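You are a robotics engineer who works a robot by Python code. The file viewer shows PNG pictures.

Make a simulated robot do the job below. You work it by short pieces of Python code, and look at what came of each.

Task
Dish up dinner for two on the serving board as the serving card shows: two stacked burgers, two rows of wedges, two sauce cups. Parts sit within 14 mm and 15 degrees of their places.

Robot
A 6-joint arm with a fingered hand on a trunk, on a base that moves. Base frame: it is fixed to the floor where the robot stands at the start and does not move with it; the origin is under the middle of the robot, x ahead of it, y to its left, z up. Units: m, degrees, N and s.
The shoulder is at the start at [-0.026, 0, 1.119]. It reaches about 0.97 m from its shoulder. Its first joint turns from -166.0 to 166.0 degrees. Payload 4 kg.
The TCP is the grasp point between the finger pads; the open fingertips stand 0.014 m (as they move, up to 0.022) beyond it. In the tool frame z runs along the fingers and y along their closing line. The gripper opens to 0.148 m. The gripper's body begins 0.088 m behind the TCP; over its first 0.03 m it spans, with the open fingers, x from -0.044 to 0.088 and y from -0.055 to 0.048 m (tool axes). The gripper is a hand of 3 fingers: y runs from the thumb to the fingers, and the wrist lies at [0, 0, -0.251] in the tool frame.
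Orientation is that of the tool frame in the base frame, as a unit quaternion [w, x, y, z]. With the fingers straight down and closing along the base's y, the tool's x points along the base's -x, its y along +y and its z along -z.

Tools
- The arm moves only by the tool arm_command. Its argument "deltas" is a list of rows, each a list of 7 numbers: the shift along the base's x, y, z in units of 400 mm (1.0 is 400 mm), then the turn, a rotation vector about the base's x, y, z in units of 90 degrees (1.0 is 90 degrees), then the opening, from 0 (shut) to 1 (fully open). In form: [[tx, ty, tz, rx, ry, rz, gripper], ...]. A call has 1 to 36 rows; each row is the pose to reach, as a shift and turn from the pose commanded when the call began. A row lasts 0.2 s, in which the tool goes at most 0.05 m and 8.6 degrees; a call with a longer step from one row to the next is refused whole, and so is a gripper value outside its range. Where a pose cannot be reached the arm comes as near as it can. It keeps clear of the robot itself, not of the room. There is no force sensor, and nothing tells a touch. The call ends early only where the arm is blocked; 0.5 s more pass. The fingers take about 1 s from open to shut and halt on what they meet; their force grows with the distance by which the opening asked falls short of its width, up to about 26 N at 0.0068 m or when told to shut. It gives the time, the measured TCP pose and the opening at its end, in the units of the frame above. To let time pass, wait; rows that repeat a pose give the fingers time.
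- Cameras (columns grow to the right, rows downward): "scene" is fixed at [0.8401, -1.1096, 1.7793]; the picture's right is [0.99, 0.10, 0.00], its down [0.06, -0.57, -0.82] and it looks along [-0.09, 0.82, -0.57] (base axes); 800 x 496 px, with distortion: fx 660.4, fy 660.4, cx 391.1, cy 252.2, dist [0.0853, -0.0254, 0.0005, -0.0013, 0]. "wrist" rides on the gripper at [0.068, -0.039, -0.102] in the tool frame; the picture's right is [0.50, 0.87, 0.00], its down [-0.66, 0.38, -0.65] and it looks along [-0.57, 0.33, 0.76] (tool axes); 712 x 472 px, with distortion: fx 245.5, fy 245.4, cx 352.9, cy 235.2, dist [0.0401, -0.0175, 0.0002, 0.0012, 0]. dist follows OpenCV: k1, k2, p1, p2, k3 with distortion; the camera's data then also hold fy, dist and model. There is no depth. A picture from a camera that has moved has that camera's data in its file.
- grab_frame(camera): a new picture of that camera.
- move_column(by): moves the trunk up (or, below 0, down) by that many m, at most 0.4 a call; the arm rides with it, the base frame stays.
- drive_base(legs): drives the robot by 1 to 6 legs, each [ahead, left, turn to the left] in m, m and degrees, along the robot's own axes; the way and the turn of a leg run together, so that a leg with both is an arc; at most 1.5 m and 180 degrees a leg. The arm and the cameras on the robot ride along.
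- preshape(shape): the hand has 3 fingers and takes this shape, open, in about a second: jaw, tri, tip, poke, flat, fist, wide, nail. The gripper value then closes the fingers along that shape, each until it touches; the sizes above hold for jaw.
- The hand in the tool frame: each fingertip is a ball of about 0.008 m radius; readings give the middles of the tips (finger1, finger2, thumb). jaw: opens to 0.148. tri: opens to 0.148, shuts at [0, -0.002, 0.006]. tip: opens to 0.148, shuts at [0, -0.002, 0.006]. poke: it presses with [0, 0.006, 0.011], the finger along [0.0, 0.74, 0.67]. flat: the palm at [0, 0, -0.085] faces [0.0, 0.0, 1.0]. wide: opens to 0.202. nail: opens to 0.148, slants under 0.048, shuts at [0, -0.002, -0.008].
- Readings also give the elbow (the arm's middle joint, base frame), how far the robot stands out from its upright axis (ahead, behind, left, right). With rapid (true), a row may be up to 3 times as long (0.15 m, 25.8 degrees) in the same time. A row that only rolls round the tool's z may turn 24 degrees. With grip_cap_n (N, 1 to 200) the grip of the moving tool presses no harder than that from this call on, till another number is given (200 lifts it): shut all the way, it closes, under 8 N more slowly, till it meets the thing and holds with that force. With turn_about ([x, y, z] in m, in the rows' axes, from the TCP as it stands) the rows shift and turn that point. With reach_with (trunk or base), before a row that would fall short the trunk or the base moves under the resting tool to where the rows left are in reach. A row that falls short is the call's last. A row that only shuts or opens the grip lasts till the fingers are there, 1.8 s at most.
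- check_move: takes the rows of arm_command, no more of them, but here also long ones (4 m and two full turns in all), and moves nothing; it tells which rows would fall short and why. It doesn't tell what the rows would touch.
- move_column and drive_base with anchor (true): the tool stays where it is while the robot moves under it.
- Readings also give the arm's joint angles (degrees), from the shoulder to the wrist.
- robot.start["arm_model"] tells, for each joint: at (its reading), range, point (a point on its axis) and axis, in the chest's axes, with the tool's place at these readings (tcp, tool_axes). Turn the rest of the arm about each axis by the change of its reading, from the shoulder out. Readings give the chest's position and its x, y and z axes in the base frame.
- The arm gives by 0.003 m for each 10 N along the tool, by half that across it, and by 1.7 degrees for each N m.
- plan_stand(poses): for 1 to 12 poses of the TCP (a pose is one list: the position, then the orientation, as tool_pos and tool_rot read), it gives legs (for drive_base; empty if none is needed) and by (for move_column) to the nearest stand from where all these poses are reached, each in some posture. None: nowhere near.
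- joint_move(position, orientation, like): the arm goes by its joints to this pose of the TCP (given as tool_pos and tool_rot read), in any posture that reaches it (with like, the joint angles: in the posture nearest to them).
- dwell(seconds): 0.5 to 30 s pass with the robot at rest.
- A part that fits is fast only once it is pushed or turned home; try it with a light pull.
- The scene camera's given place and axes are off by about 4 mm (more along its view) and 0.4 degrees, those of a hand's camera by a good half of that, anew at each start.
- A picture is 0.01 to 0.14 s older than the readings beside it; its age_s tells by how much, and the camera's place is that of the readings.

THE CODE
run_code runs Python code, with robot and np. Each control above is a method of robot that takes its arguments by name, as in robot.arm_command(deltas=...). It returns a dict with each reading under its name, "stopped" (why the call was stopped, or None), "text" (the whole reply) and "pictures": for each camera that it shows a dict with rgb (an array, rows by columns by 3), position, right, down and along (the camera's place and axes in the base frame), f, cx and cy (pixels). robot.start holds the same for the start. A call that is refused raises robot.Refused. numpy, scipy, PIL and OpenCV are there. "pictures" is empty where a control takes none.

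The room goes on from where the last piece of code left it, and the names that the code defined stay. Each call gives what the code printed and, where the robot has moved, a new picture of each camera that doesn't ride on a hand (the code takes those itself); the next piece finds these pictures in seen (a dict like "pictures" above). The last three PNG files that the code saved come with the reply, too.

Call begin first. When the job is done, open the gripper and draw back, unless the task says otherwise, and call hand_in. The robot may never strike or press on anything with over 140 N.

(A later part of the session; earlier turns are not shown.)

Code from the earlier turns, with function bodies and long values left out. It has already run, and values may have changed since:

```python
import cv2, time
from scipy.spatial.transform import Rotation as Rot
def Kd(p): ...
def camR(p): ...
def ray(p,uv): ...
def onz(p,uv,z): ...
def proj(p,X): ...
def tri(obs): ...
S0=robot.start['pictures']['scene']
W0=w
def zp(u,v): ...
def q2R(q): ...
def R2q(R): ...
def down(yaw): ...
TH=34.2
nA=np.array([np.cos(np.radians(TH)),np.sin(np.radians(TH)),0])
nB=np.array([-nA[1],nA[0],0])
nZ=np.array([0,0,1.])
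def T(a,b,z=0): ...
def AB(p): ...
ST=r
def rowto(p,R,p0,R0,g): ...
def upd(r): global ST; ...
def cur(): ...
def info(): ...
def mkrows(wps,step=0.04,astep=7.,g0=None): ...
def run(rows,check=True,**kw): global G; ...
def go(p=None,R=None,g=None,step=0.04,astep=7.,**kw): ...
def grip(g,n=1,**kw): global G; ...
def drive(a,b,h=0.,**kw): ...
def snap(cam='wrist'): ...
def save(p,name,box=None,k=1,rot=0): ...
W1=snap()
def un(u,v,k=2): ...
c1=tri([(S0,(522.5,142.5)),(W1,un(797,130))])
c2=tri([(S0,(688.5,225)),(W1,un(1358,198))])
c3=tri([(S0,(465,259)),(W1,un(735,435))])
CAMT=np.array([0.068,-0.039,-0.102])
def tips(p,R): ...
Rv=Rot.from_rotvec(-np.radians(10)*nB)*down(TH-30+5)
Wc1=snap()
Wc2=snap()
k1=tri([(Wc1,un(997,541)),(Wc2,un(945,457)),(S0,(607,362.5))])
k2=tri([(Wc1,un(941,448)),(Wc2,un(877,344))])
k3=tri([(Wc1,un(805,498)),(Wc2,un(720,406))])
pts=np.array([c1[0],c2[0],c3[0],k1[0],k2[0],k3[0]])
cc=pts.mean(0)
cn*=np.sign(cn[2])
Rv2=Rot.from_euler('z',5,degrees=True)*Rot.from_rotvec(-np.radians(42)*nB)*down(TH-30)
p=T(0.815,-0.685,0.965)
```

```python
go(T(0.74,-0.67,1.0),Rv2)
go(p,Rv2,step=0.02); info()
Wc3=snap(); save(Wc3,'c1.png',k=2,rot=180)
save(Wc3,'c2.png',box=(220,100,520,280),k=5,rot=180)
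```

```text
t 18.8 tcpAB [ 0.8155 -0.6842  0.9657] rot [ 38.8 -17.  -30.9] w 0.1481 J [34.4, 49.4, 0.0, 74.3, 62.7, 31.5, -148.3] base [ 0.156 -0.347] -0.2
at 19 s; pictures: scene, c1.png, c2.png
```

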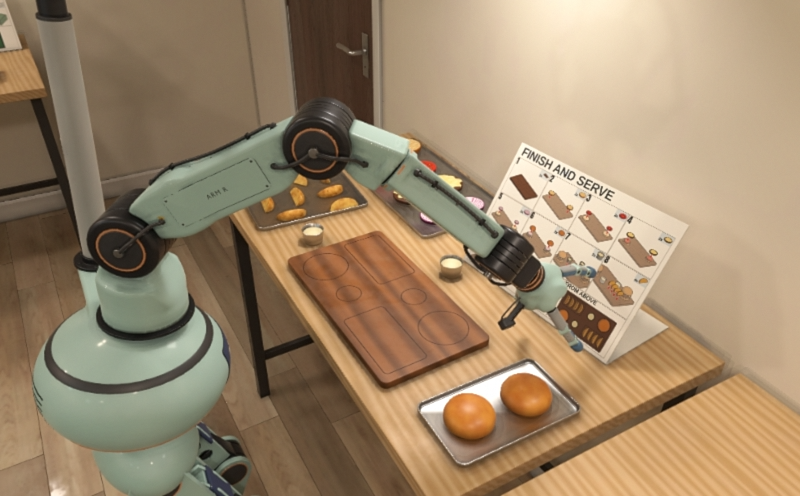

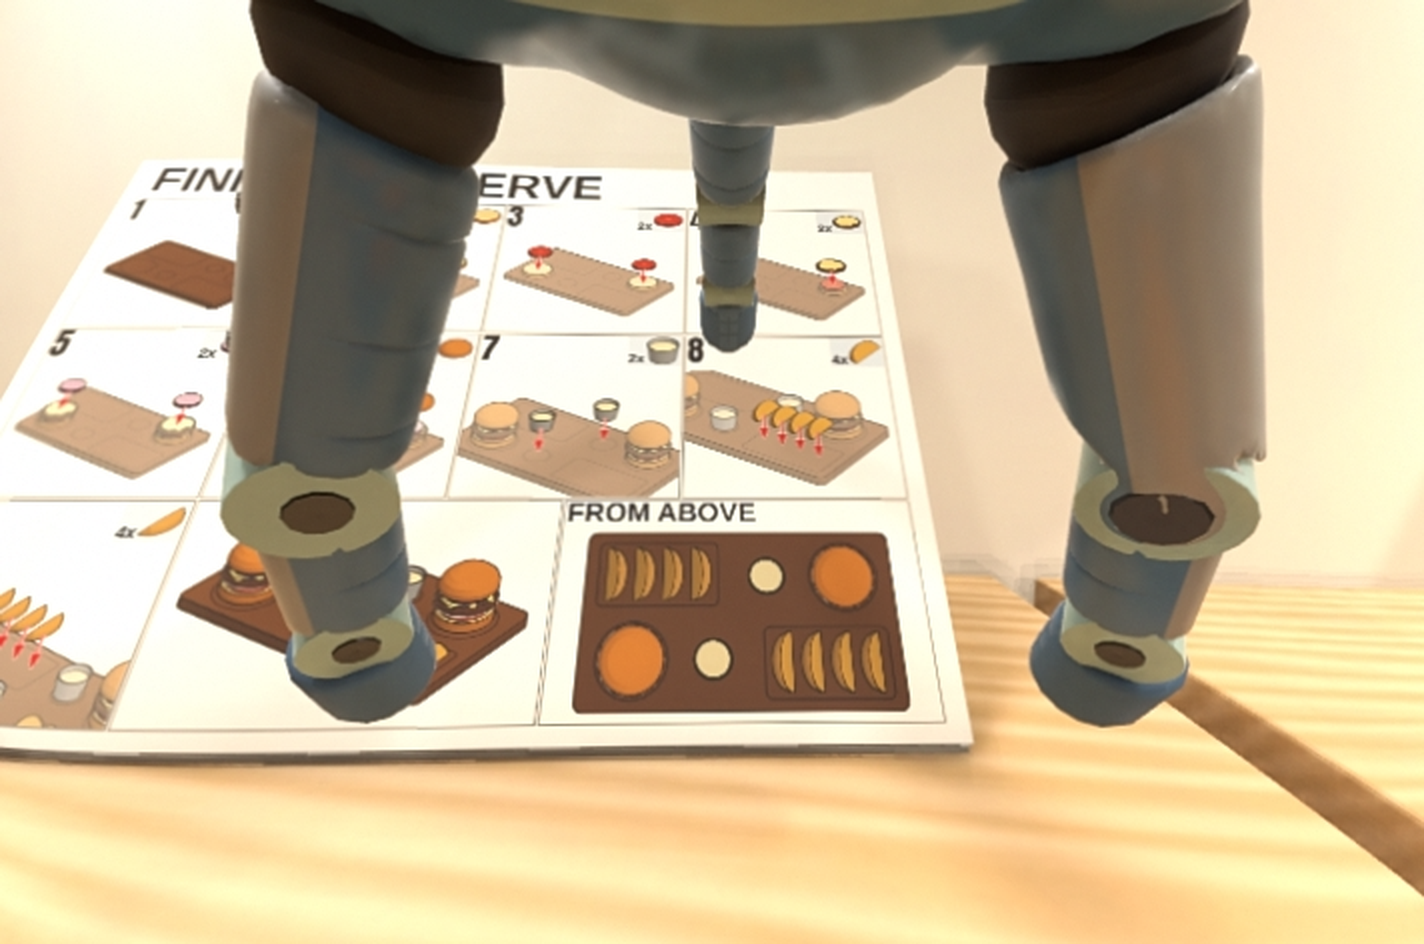

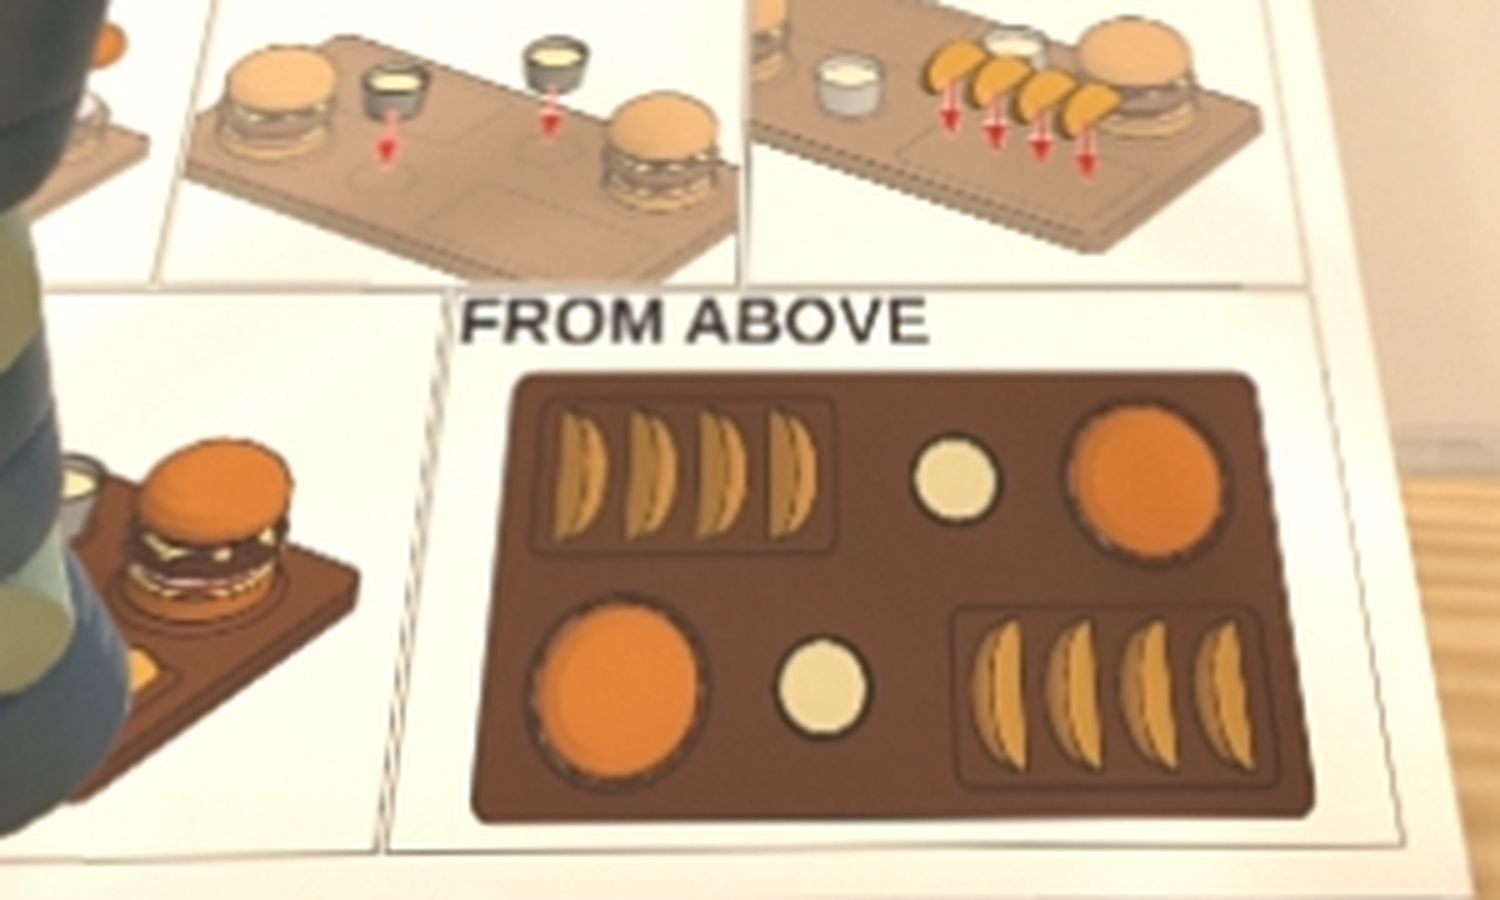

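```python
go(T(0.72,-0.66,1.02),Rv2,step=0.03)
go(T(0.60,-0.50,1.05),down(TH-30))
Wb1=snap()
go(T(0.58,-0.28,1.05),down(TH-30))
Wb2=snap()
def ortho(p,a0,a1,b0,b1,z,res=0.0005,grid=0.02):
    # picture: up = +a, left = +b
    aa=np.arange(a1,a0,-res);bb=np.arange(b1,b0,-res);A,B=np.meshgrid(aa,bb,indexing='ij')
    X=A[...,None]*nA+B[...,None]*nB+z*nZ
    Xc=(X-p['position'])@camR(p).T; x=Xc[...,0]/Xc[...,2];y=Xc[...,1]/Xc[...,2];K,d=Kd(p);r2=x*x+y*y;rad=1+d[0]*r2+d[1]*r2*r2
    u=K[0,0]*(x*rad+2*d[2]*x*y+d[3]*(r2+2*x*x))+K[0,2];v=K[1,1]*(y*rad+d[2]*(r2+2*y*y)+2*d[3]*x*y)+K[1,2]
    bad=(Xc[...,2]<=0)|(r2>3.6);u[bad]=-9;v[bad]=-9
    im=cv2.remap(p['rgb'],u.astype('f'),v.astype('f'),cv2.INTER_CUBIC)
    if grid:
        for a in np.arange(np.ceil(a0/grid)*grid,a1,grid):
            y=int(round((a1-a)/res));cv2.putText(im,'%.2f'%a,(0,y+4),0,.4,(0,0,255))
            for b in np.arange(np.ceil(b0/grid)*grid,b1,grid):
                x=int(round((b1-b)/res));cv2.circle(im,(x,y),1,(0,80,255),-1)
        for b in np.arange(np.ceil(b0/grid/2)*grid*2,b1,grid*2):
            cv2.putText(im,'%.2f'%b,(int((b1-b)/res)-18,10),0,.4,(0,0,255))
    return im
src=np.array([(518,373),(1253,372),(1318,817),(469,824)],float);src=np.c_[519.5-src[:,0]/5,279.5-src[:,1]/5]
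K,d=Kd(Wc3);und=cv2.undistort(Wc3['rgb'],K,d);su=cv2.undistortPoints(src.reshape(-1,1,2),K,d,P=K).reshape(-1,2)
Hh=cv2.getPerspectiveTransform(su.astype('f'),np.float32([(50,50),(1400,50),(1400,800),(50,800)]))
CARD=cv2.warpPerspective(und,Hh,(1450,850),flags=cv2.INTER_CUBIC);save(CARD,'card.png')
save(ortho(Wb1,.42,.82,-.68,-.1,.878),'o1.png');save(ortho(Wb2,.42,.82,-.68,-.06,.878),'o2.png')
```

```text
at 24 s; pictures: scene, card.png, o1.png, o2.png
```

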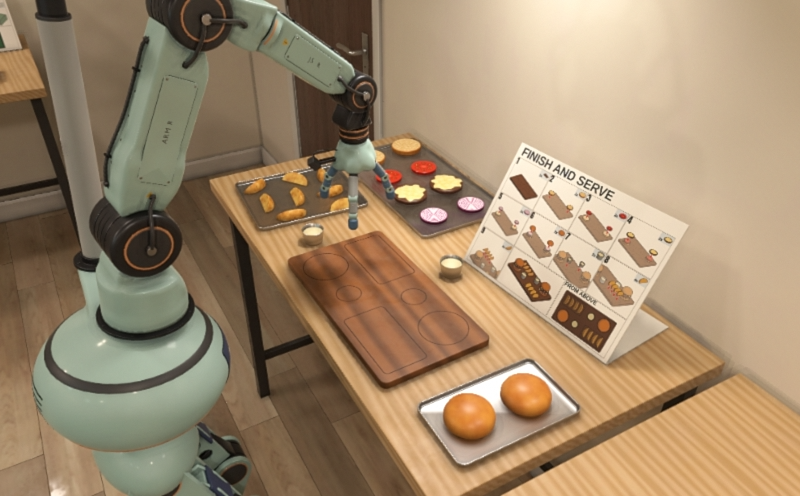

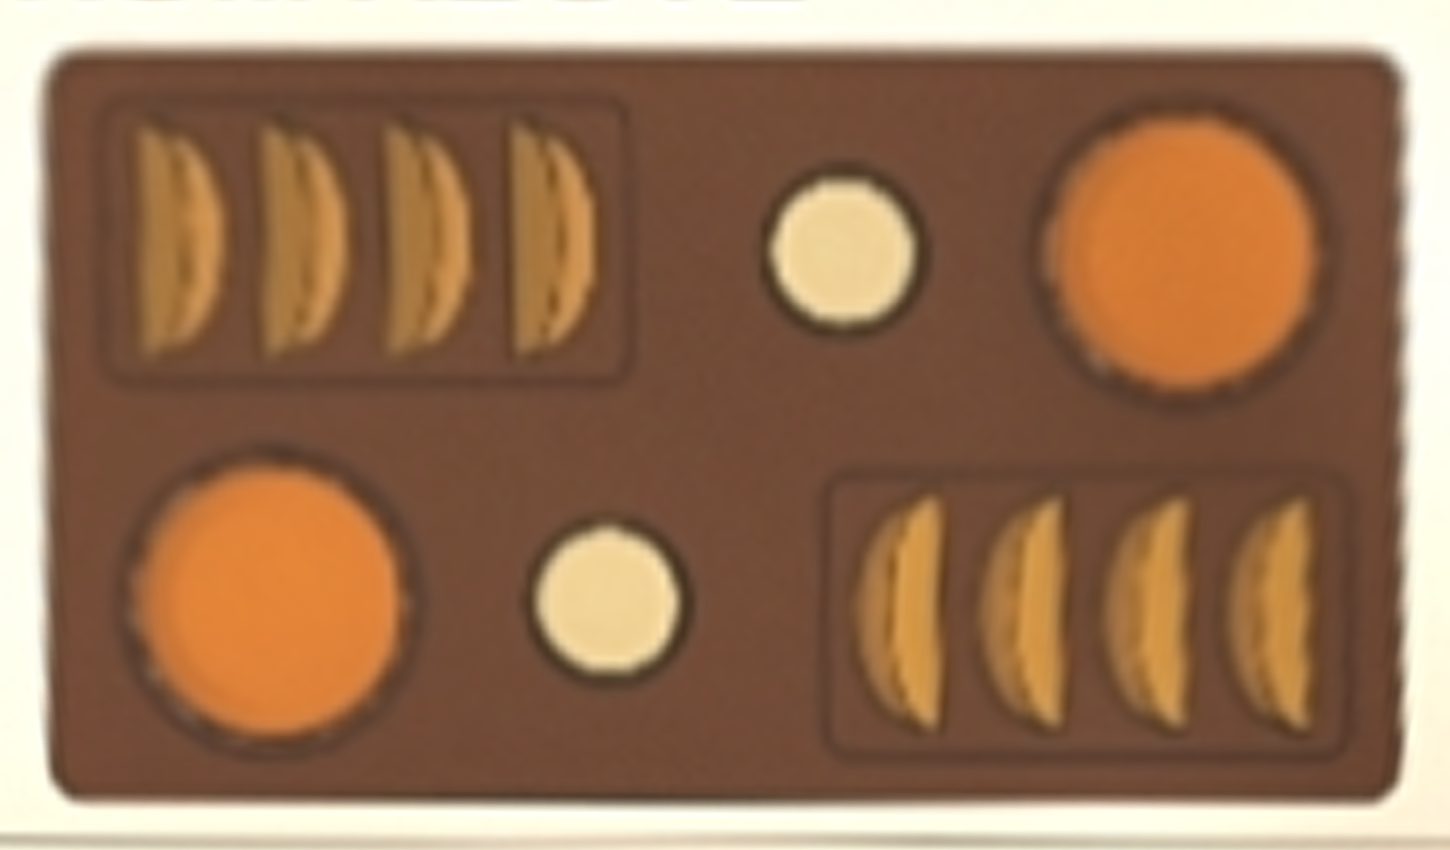

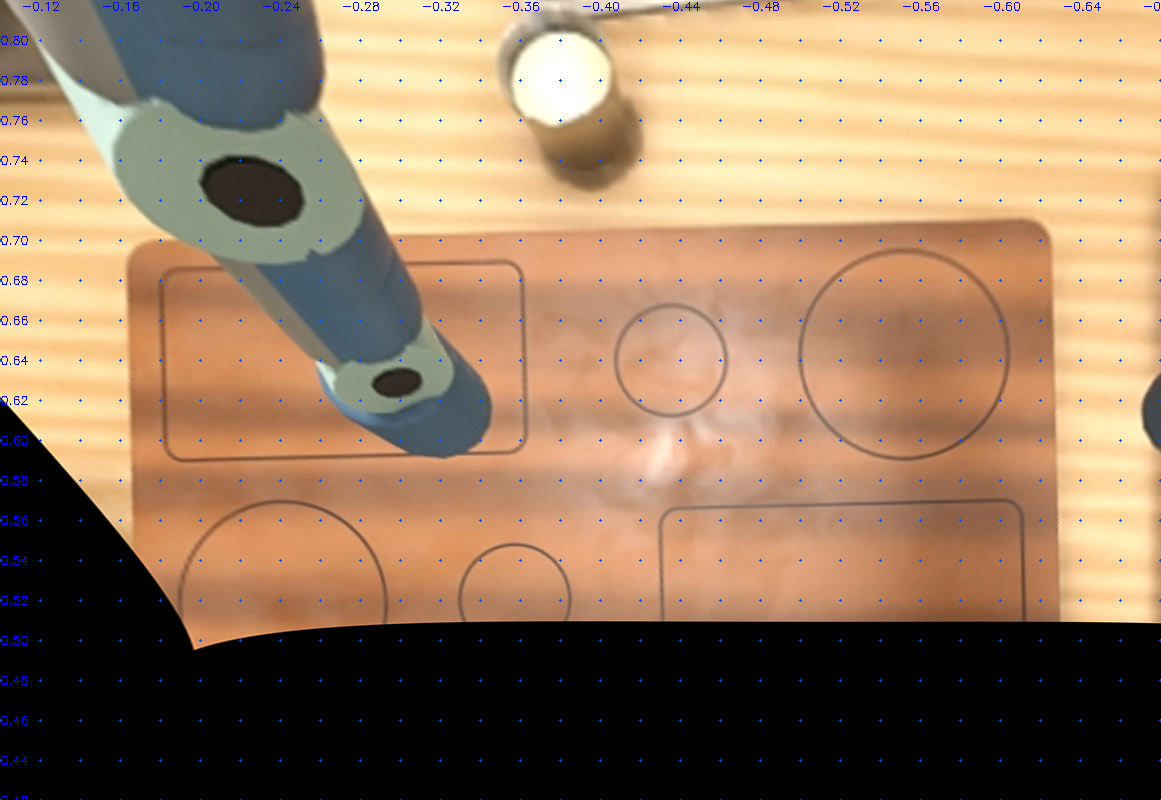

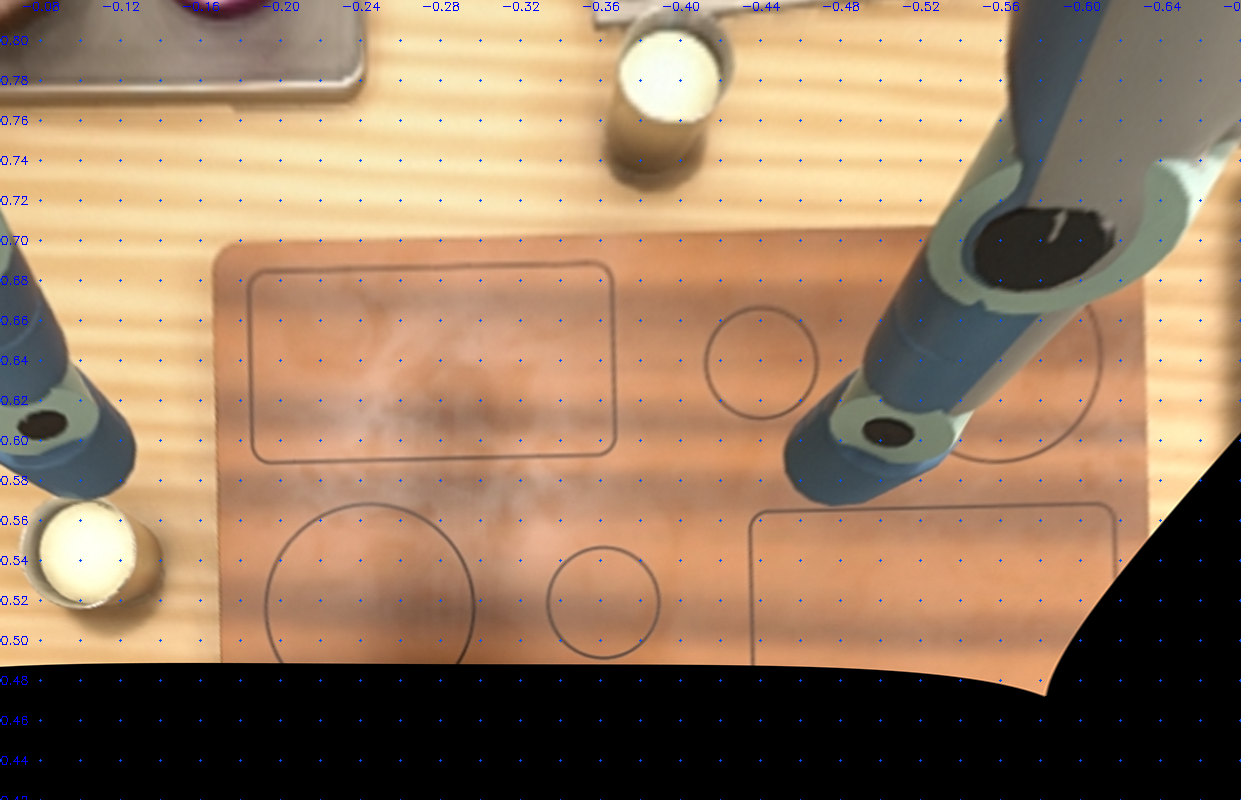

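```python
info()
CAL=[Wb1,Wb2];CALP=[]
def dn(y): return down(TH+y)
views=[]
def view(p,R):
    go(p,R); w=snap(); w['tcp'],w['R']=cur(); views.append(w); return w
view(T(0.52,-0.40,1.05),dn(-30))
view(T(0.58,-0.52,1.03),dn(50))
view(T(0.55,-0.40,0.97),dn(-30))
view(T(0.58,-0.28,1.03),dn(-120))
view(T(0.66,-0.40,1.03),dn(-205))
info()
im=np.vstack([np.hstack([views[i]['rgb'] for i in (0,1)]),np.hstack([views[i]['rgb'] for i in (3,4)])]);save(im,'a.png')
```

```text
t 23.7 tcpAB [ 0.5797 -0.2804  1.0502] rot [ -0.2   0.1 -30.1] w 0.1481 J [-9.1, 13.3, 0.0, 110.6, -1.1, 50.6, -50.3] base [ 0.156 -0.347] -0.2
t 36.6 tcpAB [ 0.6609 -0.4009  1.029 ] rot [ -0.2  -0.3 155.1] w 0.1481 J [5.9, 24.9, 0.0, 95.4, 1.0, 53.7, 108.3] base [ 0.156 -0.347] -0.2
at 37 s; pictures: scene, a.png
```

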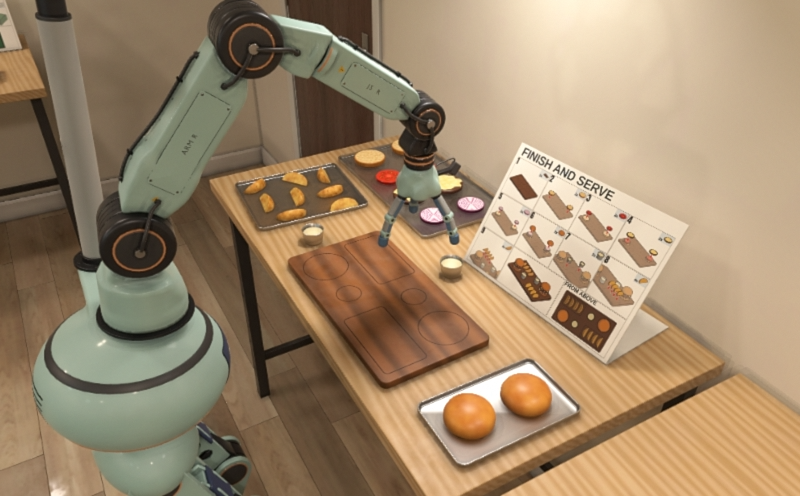

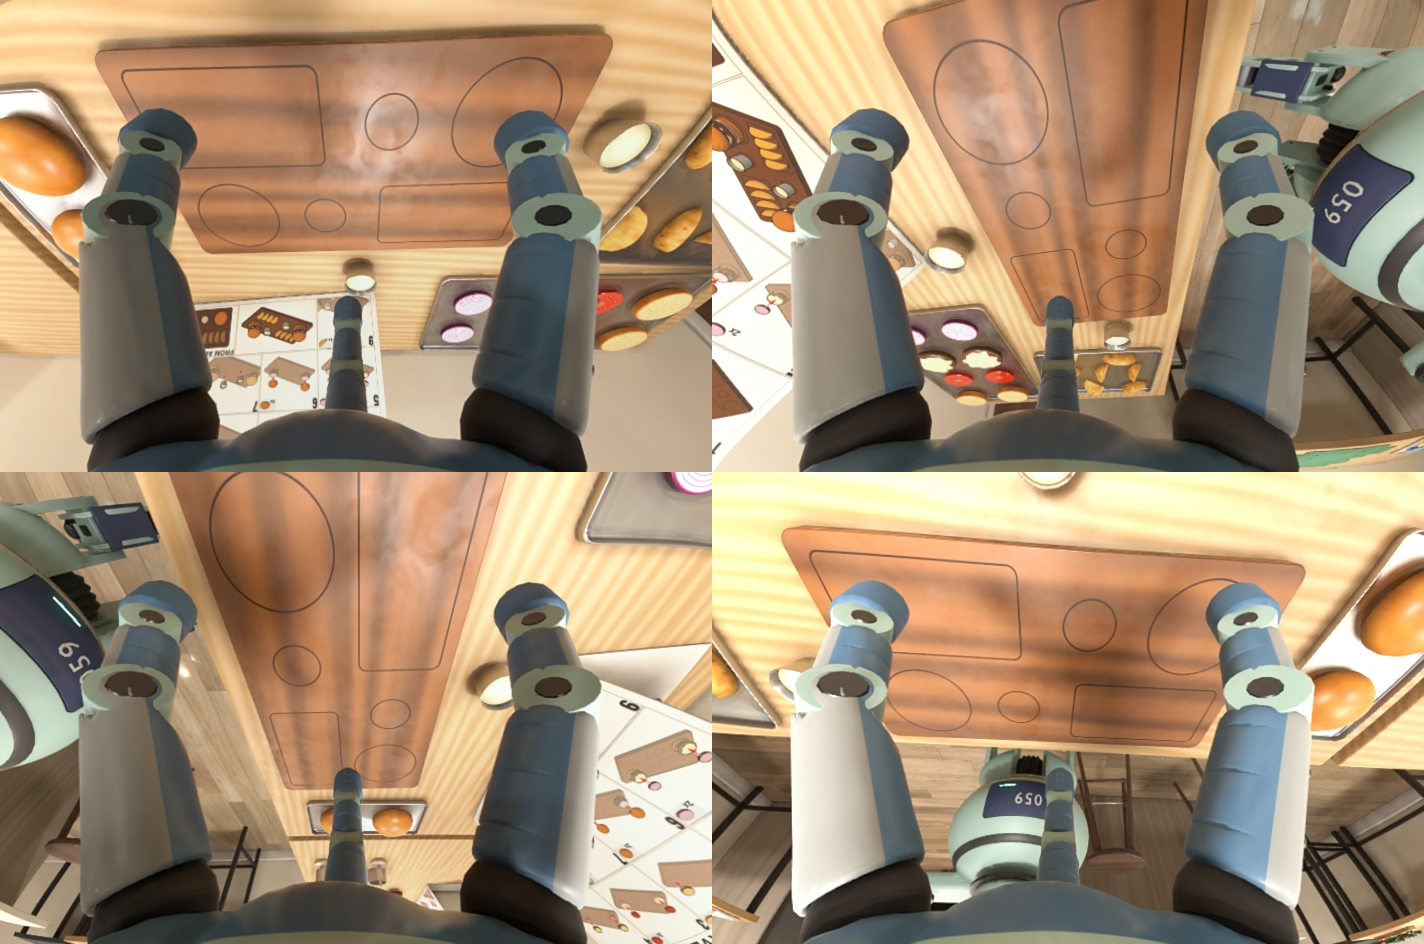

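```python
from scipy.optimize import least_squares
from scipy.ndimage import map_coordinates, gaussian_filter
def corr(p,e):
    q=dict(p);C=camR(p); q['position']=np.array(p['position'])+e[:3]@C
    C2=Rot.from_rotvec(e[3:6]).as_matrix()@C; q['right'],q['down'],q['along']=C2; return q
def model(m):
    bu,bv,bR,cu,cv_,cR,ru,rv,rw,rh=m;pts=[];nr=[]
    for s in (1,-1):
        for (u,v,R,n) in ((bu,bv,bR,40),(cu,cv_,cR,24)):
            t=np.linspace(0,2*np.pi,n,endpoint=False);d=np.c_[np.cos(t),np.sin(t)];pts.append(s*np.array([u,v])+R*d);nr.append(d)
        for e in (1,-1):
            t=np.linspace(-.85,.85,16);pts.append(s*np.array([ru,rv])+np.c_[t*rw,0*t+e*rh]);nr.append(np.c_[0*t,0*t+e])
            t=np.linspace(-.7,.7,9);pts.append(s*np.array([ru,rv])+np.c_[0*t+e*rw,t*rh]);nr.append(np.c_[0*t+e,0*t])
    return np.vstack(pts),np.vstack(nr)
def b2w(bp,uv):
    a,b,z,y=bp;uv=np.array(uv,float).reshape(-1,2);c,s=np.cos(y),np.sin(y)
    U=-nB*c+nA*s;V=nA*c+nB*s
    return T(a,b,z)+uv[:,:1]*U+uv[:,1:2]*V
wv=[Wb1,Wb2]+views
g=np.mean([v['rgb'].astype(float) for v in [W0]],0)
# hand mask (open jaw)
HM=np.zeros((472,712),np.uint8)
cv2.fillPoly(HM,[np.array(x) for x in ([(112,104),(200,104),(200,170),(180,240),(225,400),(225,472),(75,472),(75,200),(110,170)],[(488,106),(574,106),(585,190),(606,210),(600,472),(455,472),(470,340),(503,225),(490,160)],[(328,290),(368,290),(372,472),(322,472)],[(200,430),(330,402),(470,430),(470,472),(200,472)])],1)
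x=np.r_[0.578,-0.397,0.884,np.radians(1.3), .153,.058,.051,.038,.058,.027,-.123,.058,.088,.047,np.zeros(12)]
cams=wv+[S0]
def cam_i(i,x): return corr(cams[i],x[14:20] if i<len(wv) else x[20:26])
for it,rng in enumerate((7,5,3,2.5)):
    obs=[]
    for i in range(len(cams)):
        c=cam_i(i,x);pt,nr=model(x[4:14]);uv=proj(c,b2w(x[:4],pt));tg=proj(c,b2w(x[:4],pt+1e-3*np.c_[-nr[:,1],nr[:,0]]))-uv
        n=np.c_[-tg[:,1],tg[:,0]];n/=np.linalg.norm(n,axis=1)[:,None]
        im=c['rgb'][...,0].astype(float);dg=gaussian_filter(im,0.7)-gaussian_filter(im,2.0)
        ts=np.arange(-rng,rng+.01,.1);Sx=uv[:,None]+ts[None,:,None]*n[:,None]
        val=map_coordinates(dg,[Sx[...,1],Sx[...,0]],order=3,mode='nearest');k=val.argmin(1);o=uv+ts[k][:,None]*n
        H_,W_=im.shape;ok=(val.min(1)<-4)&(k>0)&(k<len(ts)-1)&(uv[:,0]>8)&(uv[:,0]<W_-8)&(uv[:,1]>8)&(uv[:,1]<H_-8)
        if i<len(wv): ok&=HM[np.clip(uv[:,1].astype(int),0,471),np.clip(uv[:,0].astype(int),0,711)]==0
        obs.append((ok,o,n))
    def res(x):
        pt,_=model(x[4:14]);X=b2w(x[:4],pt);out=[]
        for i,(ok,o,n) in enumerate(obs): out.append(((proj(cam_i(i,x),X[ok])-o[ok])*n[ok]).sum(1))
        return np.concatenate(out+[x[14:17]/.003,x[17:20]/.005,x[20:23]/.005,x[23:26]/.007])
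    sol=least_squares(res,x,loss='soft_l1',f_scale=.5,x_scale=.001);x=sol.x
    print([o[0].sum() for o in obs],np.median(np.abs(sol.fun)),np.sqrt(np.mean(sol.fun**2)))
print(np.round(x[:3],4),np.degrees(x[3]));print(np.round(x[4:14],4));print(np.round(x[14:17],4),np.degrees(x[17:20]));print(np.round(x[20:23],4),np.degrees(x[23:26]))
BP=x[:4].copy();BM=x[4:14].copy();EW=x[14:20].copy();ES=x[20:26].copy()
```

```text
[np.int64(154), np.int64(151), np.int64(195), np.int64(204), np.int64(153), np.int64(182), np.int64(170), np.int64(214)] 0.2970184788130463 1.3737808374711584
[np.int64(155), np.int64(148), np.int64(193), np.int64(209), np.int64(166), np.int64(195), np.int64(174), np.int64(217)] 0.2745769745953605 0.6884855223273968
[np.int64(155), np.int64(148), np.int64(195), np.int64(209), np.int64(166), np.int64(188), np.int64(189), np.int64(219)] 0.2820485088909615 0.5172632063946697
[np.int64(155), np.int64(148), np.int64(195), np.int64(209), np.int64(166), np.int64(190), np.int64(189), np.int64(213)] 0.28722090172563697 0.4709155522398456
[ 0.578  -0.3938  0.8824] 1.8484001266803627
[ 0.1545  0.0579  0.0511  0.0399  0.0579  0.0271 -0.1214  0.0617  0.0889
  0.047 ]
[0.0021 0.0001 0.0004] [-0.08484984 -0.57473777  0.20697875]
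[-0.0017 -0.0002  0.0039] [ 0.15465319  0.02420161 -0.05720825]
at 37 s; pictures: none, as the robot has not moved
```

```python
def snap(cam='wrist'):
    w=corr(robot.grab_frame(camera=cam)['pictures'][cam],EW if cam=='wrist' else ES); w['tcp'],w['R']=cur(); return w
SC=corr(S0,ES); cv_=[corr(v,EW) for v in wv]
print('stool',AB(onz(cv_[-1],(1115-712,858-472),0.62)),AB(onz(cv_[-1],(1090-712,757-472),0.0)))
go(T(0.58,-0.36,1.08),dn(-120)); go(T(0.58,-0.35,1.08),dn(-30))
drive(0.2,-0.02)
V1=[]
for p,y in [(T(0.60,0.10,1.02),-30),(T(0.80,0.16,1.02),-30),(T(0.82,-0.08,1.02),-30)]:
    go(p,dn(y));V1.append(snap())
for i,v in enumerate(V1): save(v,'v%d.png'%i,k=2,rot=180)
```

```text
stool [-0.78781971 -0.83009287  0.62      ] [-0.68963522 -0.72337136  0.        ]
t 46.4 tcpAB [ 0.6221 -0.0257  1.0823] rot [ -0.1  -0.1 -29.7] w 0.1481 J [0.0, 9.9, 0.0, 109.6, -0.2, 54.8, -60.2] base [ 0.196 -0.025] 0.1
at 51 s; pictures: scene, v0.png, v1.png, v2.png
```

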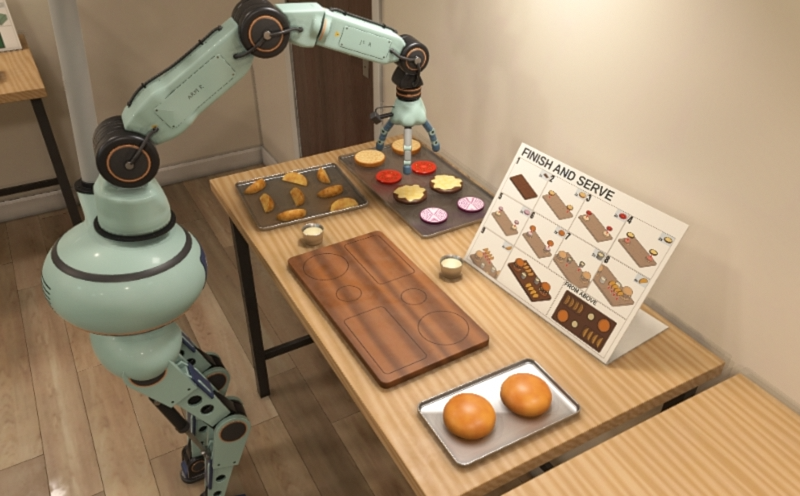

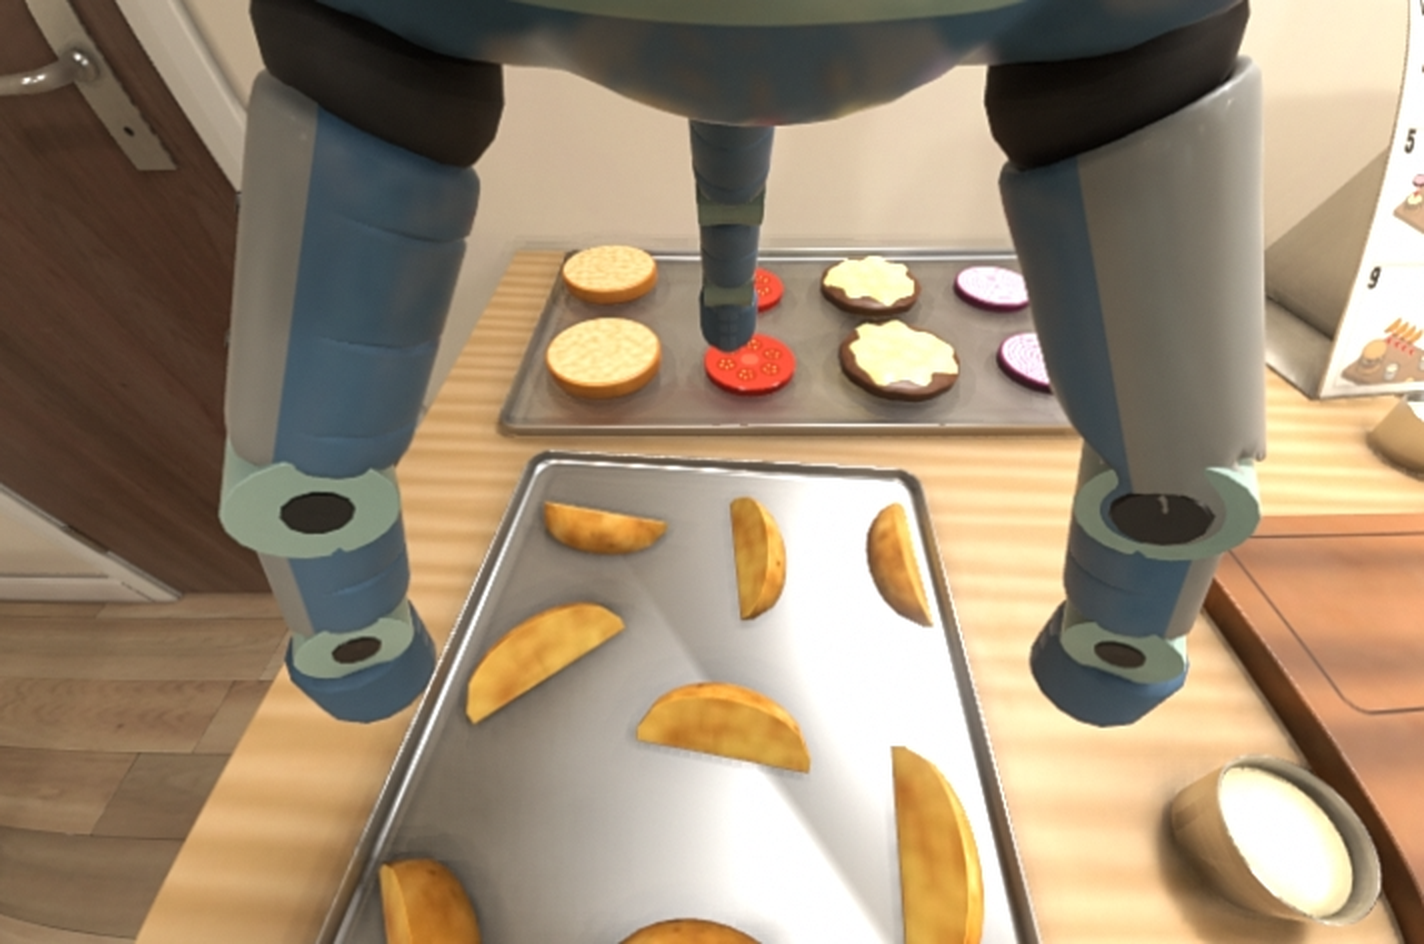

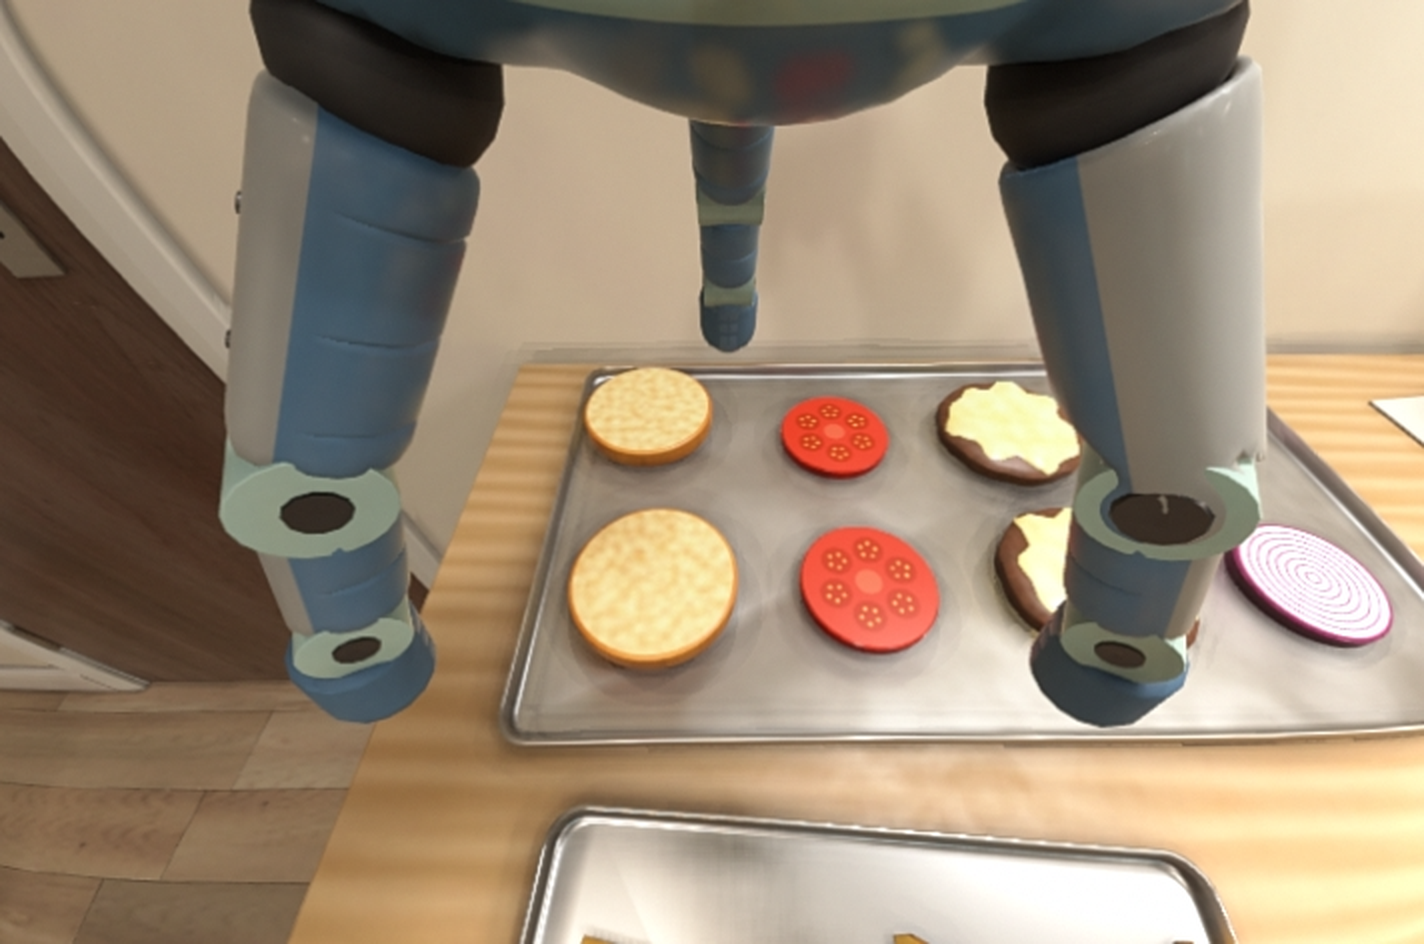

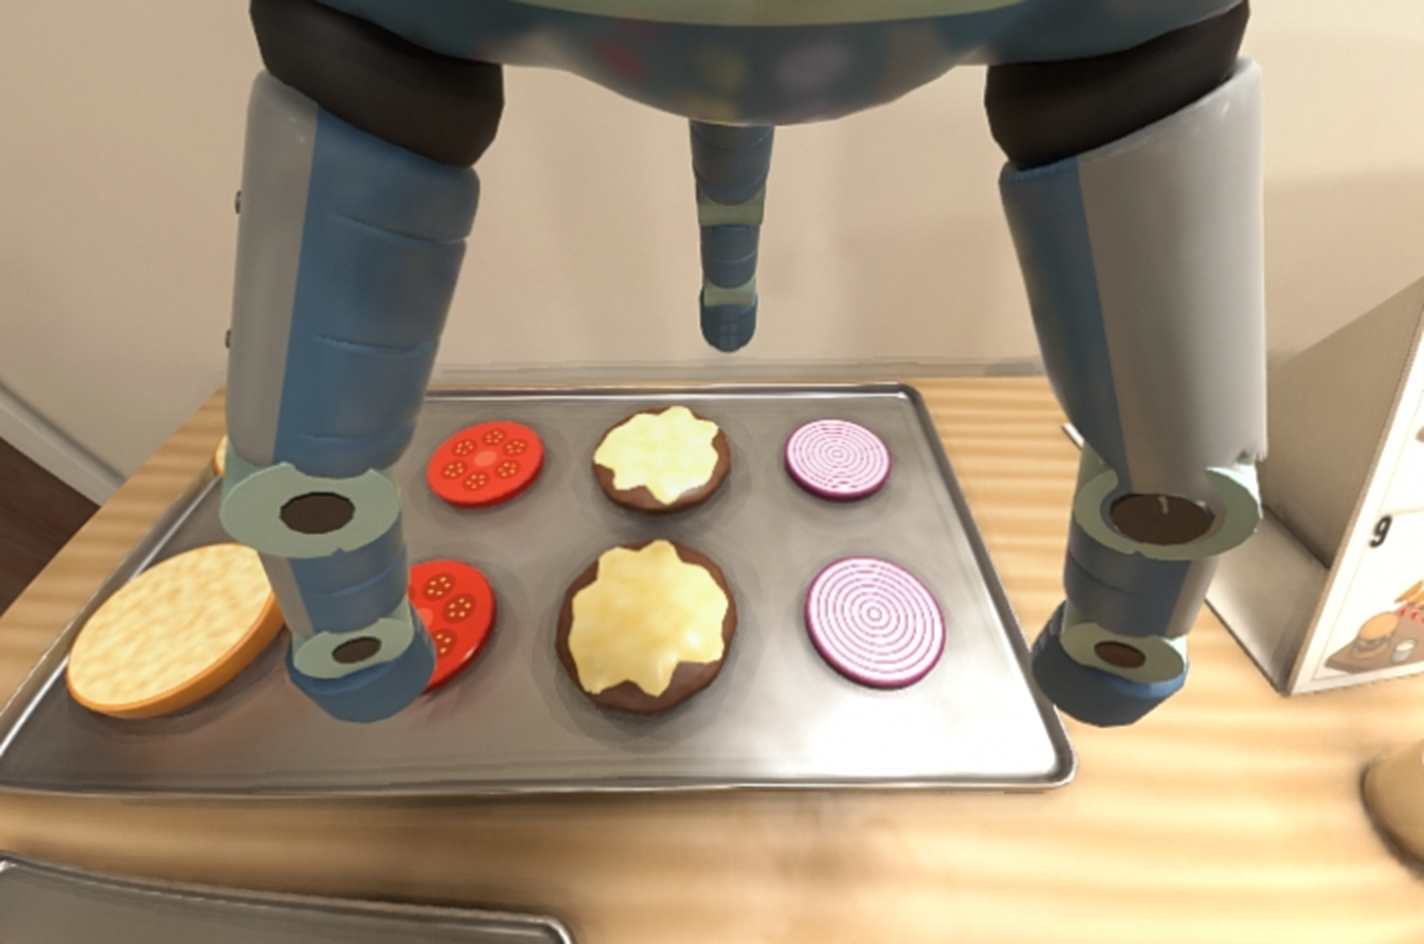

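```python
def un(u,v,k=2): return (711.5-(u+.5)/k+0.0,471.5-(v+.5)/k)
def zs(u,v): return (200+(u+.5)/3.5-.5,120+(v+.5)/3.5-.5)
for n,o in dict(t1=[(V1[0],un(750,359)),(V1[1],un(869,581)),(SC,zs(660,194))],
 t2=[(V1[2],un(485,459)),(V1[1],un(835,431)),(SC,zs(783,161))],
 o1=[(V1[2],un(874,614)),(V1[1],un(1314,577)),(SC,zs(818,329))],
 o2=[(V1[2],un(838,454)),(V1[0],un(994,285)),(SC,zs(947,290))],
 tray1=[(V1[1],un(510,738)),(V1[0],un(502,429))],
 tabB=[(V1[1],un(521,365)),(V1[0],un(513,251)),(V1[2],un(222,389))]).items():
    X,e=tri(o);print(n,np.round(AB(X),4),e)
for sh in ('jaw','tri','tip','nail'):
    upd(robot.preshape(shape=sh));print(sh)
    for g in (1,.8,.65,.5,.35,.2,.1):
        r=grip(g);print(g,r['grip_width'],r['fingertips'])
        if g==.5: globals()['F_'+sh]=snap()
save(np.vstack([np.hstack([F_jaw['rgb'],F_tri['rgb']]),np.hstack([F_tip['rgb'],F_nail['rgb']])]),'a.png')
```

```text
t1 [0.8505 0.0805 0.8781] [array([-0.2,  0. ]), array([ 0.3, -1.2]), array([ 0.3, -0.3])]
t2 [0.9655 0.081  0.8783] [array([0.3, 0.9]), array([-0.1, -1. ]), array([0.1, 0. ])]
o1 [ 0.8542 -0.1587  0.8782] [array([0.2, 0.6]), array([-0.4, -0.9]), array([ 0.1, -0.1])]
o2 [ 0.9692 -0.1568  0.8773] [array([1.1, 0.1]), array([-0.8,  0.1]), array([0.1, 0.1])]
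tray1 [0.777  0.2604 0.868 ] [array([ 2.7, -0.7]), array([-1.8, -0. ])]
tabB [1.0621 0.3328 0.8608] [array([ 1.5, -1. ]), array([-1.7, -0.8]), array([1.1, 1.8])]
jaw
1 0.1481 [[0.071, 0.0413, 0.0062], [-0.0709, 0.0416, 0.0062], [-0.0002, -0.0823, 0.0059]]
0.8 0.113 [[0.0541, 0.0315, 0.0074], [-0.0536, 0.0311, 0.0067], [0.0004, -0.0649, 0.0057]]
0.65 0.0957 [[0.0471, 0.0266, 0.0062], [-0.0472, 0.0272, 0.0062], [-0.0001, -0.0551, 0.0059]]
0.5 0.0731 [[0.0392, 0.0219, 0.0056], [-0.0387, 0.0222, 0.0058], [-0.0007, -0.0445, 0.0066]]
0.35 0.051 [[0.0291, 0.0169, 0.0064], [-0.0292, 0.017, 0.0055], [0.0003, -0.0344, 0.0064]]
0.2 0.0288 [[0.0192, 0.0108, 0.0054], [-0.0184, 0.0111, 0.006], [0.0004, -0.0216, 0.0059]]
0.1 0.0151 [[0.011, 0.0073, 0.0052], [-0.0109, 0.0062, 0.005], [0.0001, -0.0133, 0.0054]]
tri
1 0.1471 [[0.0702, 0.041, 0.0063], [-0.0714, 0.0409, 0.0074], [-0.0003, -0.0823, 0.0064]]
0.8 0.1124 [[0.0579, 0.0334, 0.0063], [-0.0572, 0.0328, 0.006], [-0.0001, -0.0663, 0.0053]]
0.65 0.0961 [[0.0477, 0.0278, 0.0057], [-0.0473, 0.0277, 0.0057], [0.0001, -0.056, 0.0064]]
0.5 0.0718 [[0.0384, 0.0218, 0.0059], [-0.0381, 0.0216, 0.0056], [-0.0005, -0.0438, 0.0056]]
0.35 0.0506 [[0.0293, 0.0171, 0.006], [-0.0291, 0.0169, 0.0061], [-0.0007, -0.0339, 0.0059]]
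0.2 0.0264 [[0.0102, 0.0055, 0.0023], [-0.0116, 0.0068, 0.0019], [-0.0004, -0.0147, 0.0029]]
0.1 0.0144 [[0.0131, 0.007, 0.0065], [-0.0129, 0.0084, 0.0058], [-0.0004, -0.0149, 0.0052]]
tip
1 0.1472 [[0.071, 0.0415, 0.0066], [-0.0708, 0.0398, 0.0059], [0.0002, -0.0832, 0.006]]
0.8 0.1128 [[0.0569, 0.0327, 0.0064], [-0.0571, 0.0332, 0.007], [0.0, -0.0673, 0.0066]]
0.65 0.0953 [[0.0475, 0.0273, 0.0055], [-0.0463, 0.0271, 0.0061], [0.0005, -0.0557, 0.0061]]
0.5 0.0689 [[0.0364, 0.0204, 0.0045], [-0.0356, 0.02, 0.0055], [0.0, -0.0432, 0.0059]]
0.35 0.0509 [[0.0291, 0.0171, 0.0064], [-0.0287, 0.0167, 0.0063], [0.0006, -0.0339, 0.006]]
0.2 0.0293 [[0.0183, 0.0113, 0.0053], [-0.0189, 0.0108, 0.0051], [-0.0003, -0.022, 0.0056]]
0.1 0.0139 [[0.0057, 0.0033, 0.0017], [-0.0075, 0.0036, 0.0023], [0.0005, -0.0078, 0.0028]]
nail
1 0.1474 [[0.0712, 0.0407, 0.0053], [-0.0713, 0.0401, 0.0065], [-0.0003, -0.082, 0.0053]]
0.8 0.1131 [[0.0564, 0.0338, 0.0059], [-0.0559, 0.0327, 0.0076], [0.0006, -0.0652, 0.0057]]
0.65 0.0905 [[0.0437, 0.0256, 0.0056], [-0.0439, 0.0257, 0.0059], [-0.0003, -0.0551, 0.0065]]
0.5 0.0728 [[0.0376, 0.0216, 0.0059], [-0.0375, 0.0219, 0.006], [0.0005, -0.0446, 0.0058]]
0.35 0.0513 [[0.0284, 0.0155, -0.0055], [-0.0278, 0.0158, -0.0069], [-0.0007, -0.0336, -0.0054]]
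0.2 0.0272 [[0.0164, 0.0088, -0.0105], [-0.0158, 0.0091, -0.0091], [0.0002, -0.0212, -0.0091]]
0.1 0.0127 [[0.0089, 0.0048, -0.0109], [-0.0101, 0.0048, -0.0109], [-0.0005, -0.013, -0.0091]]
at 86 s; pictures: scene, a.png
```

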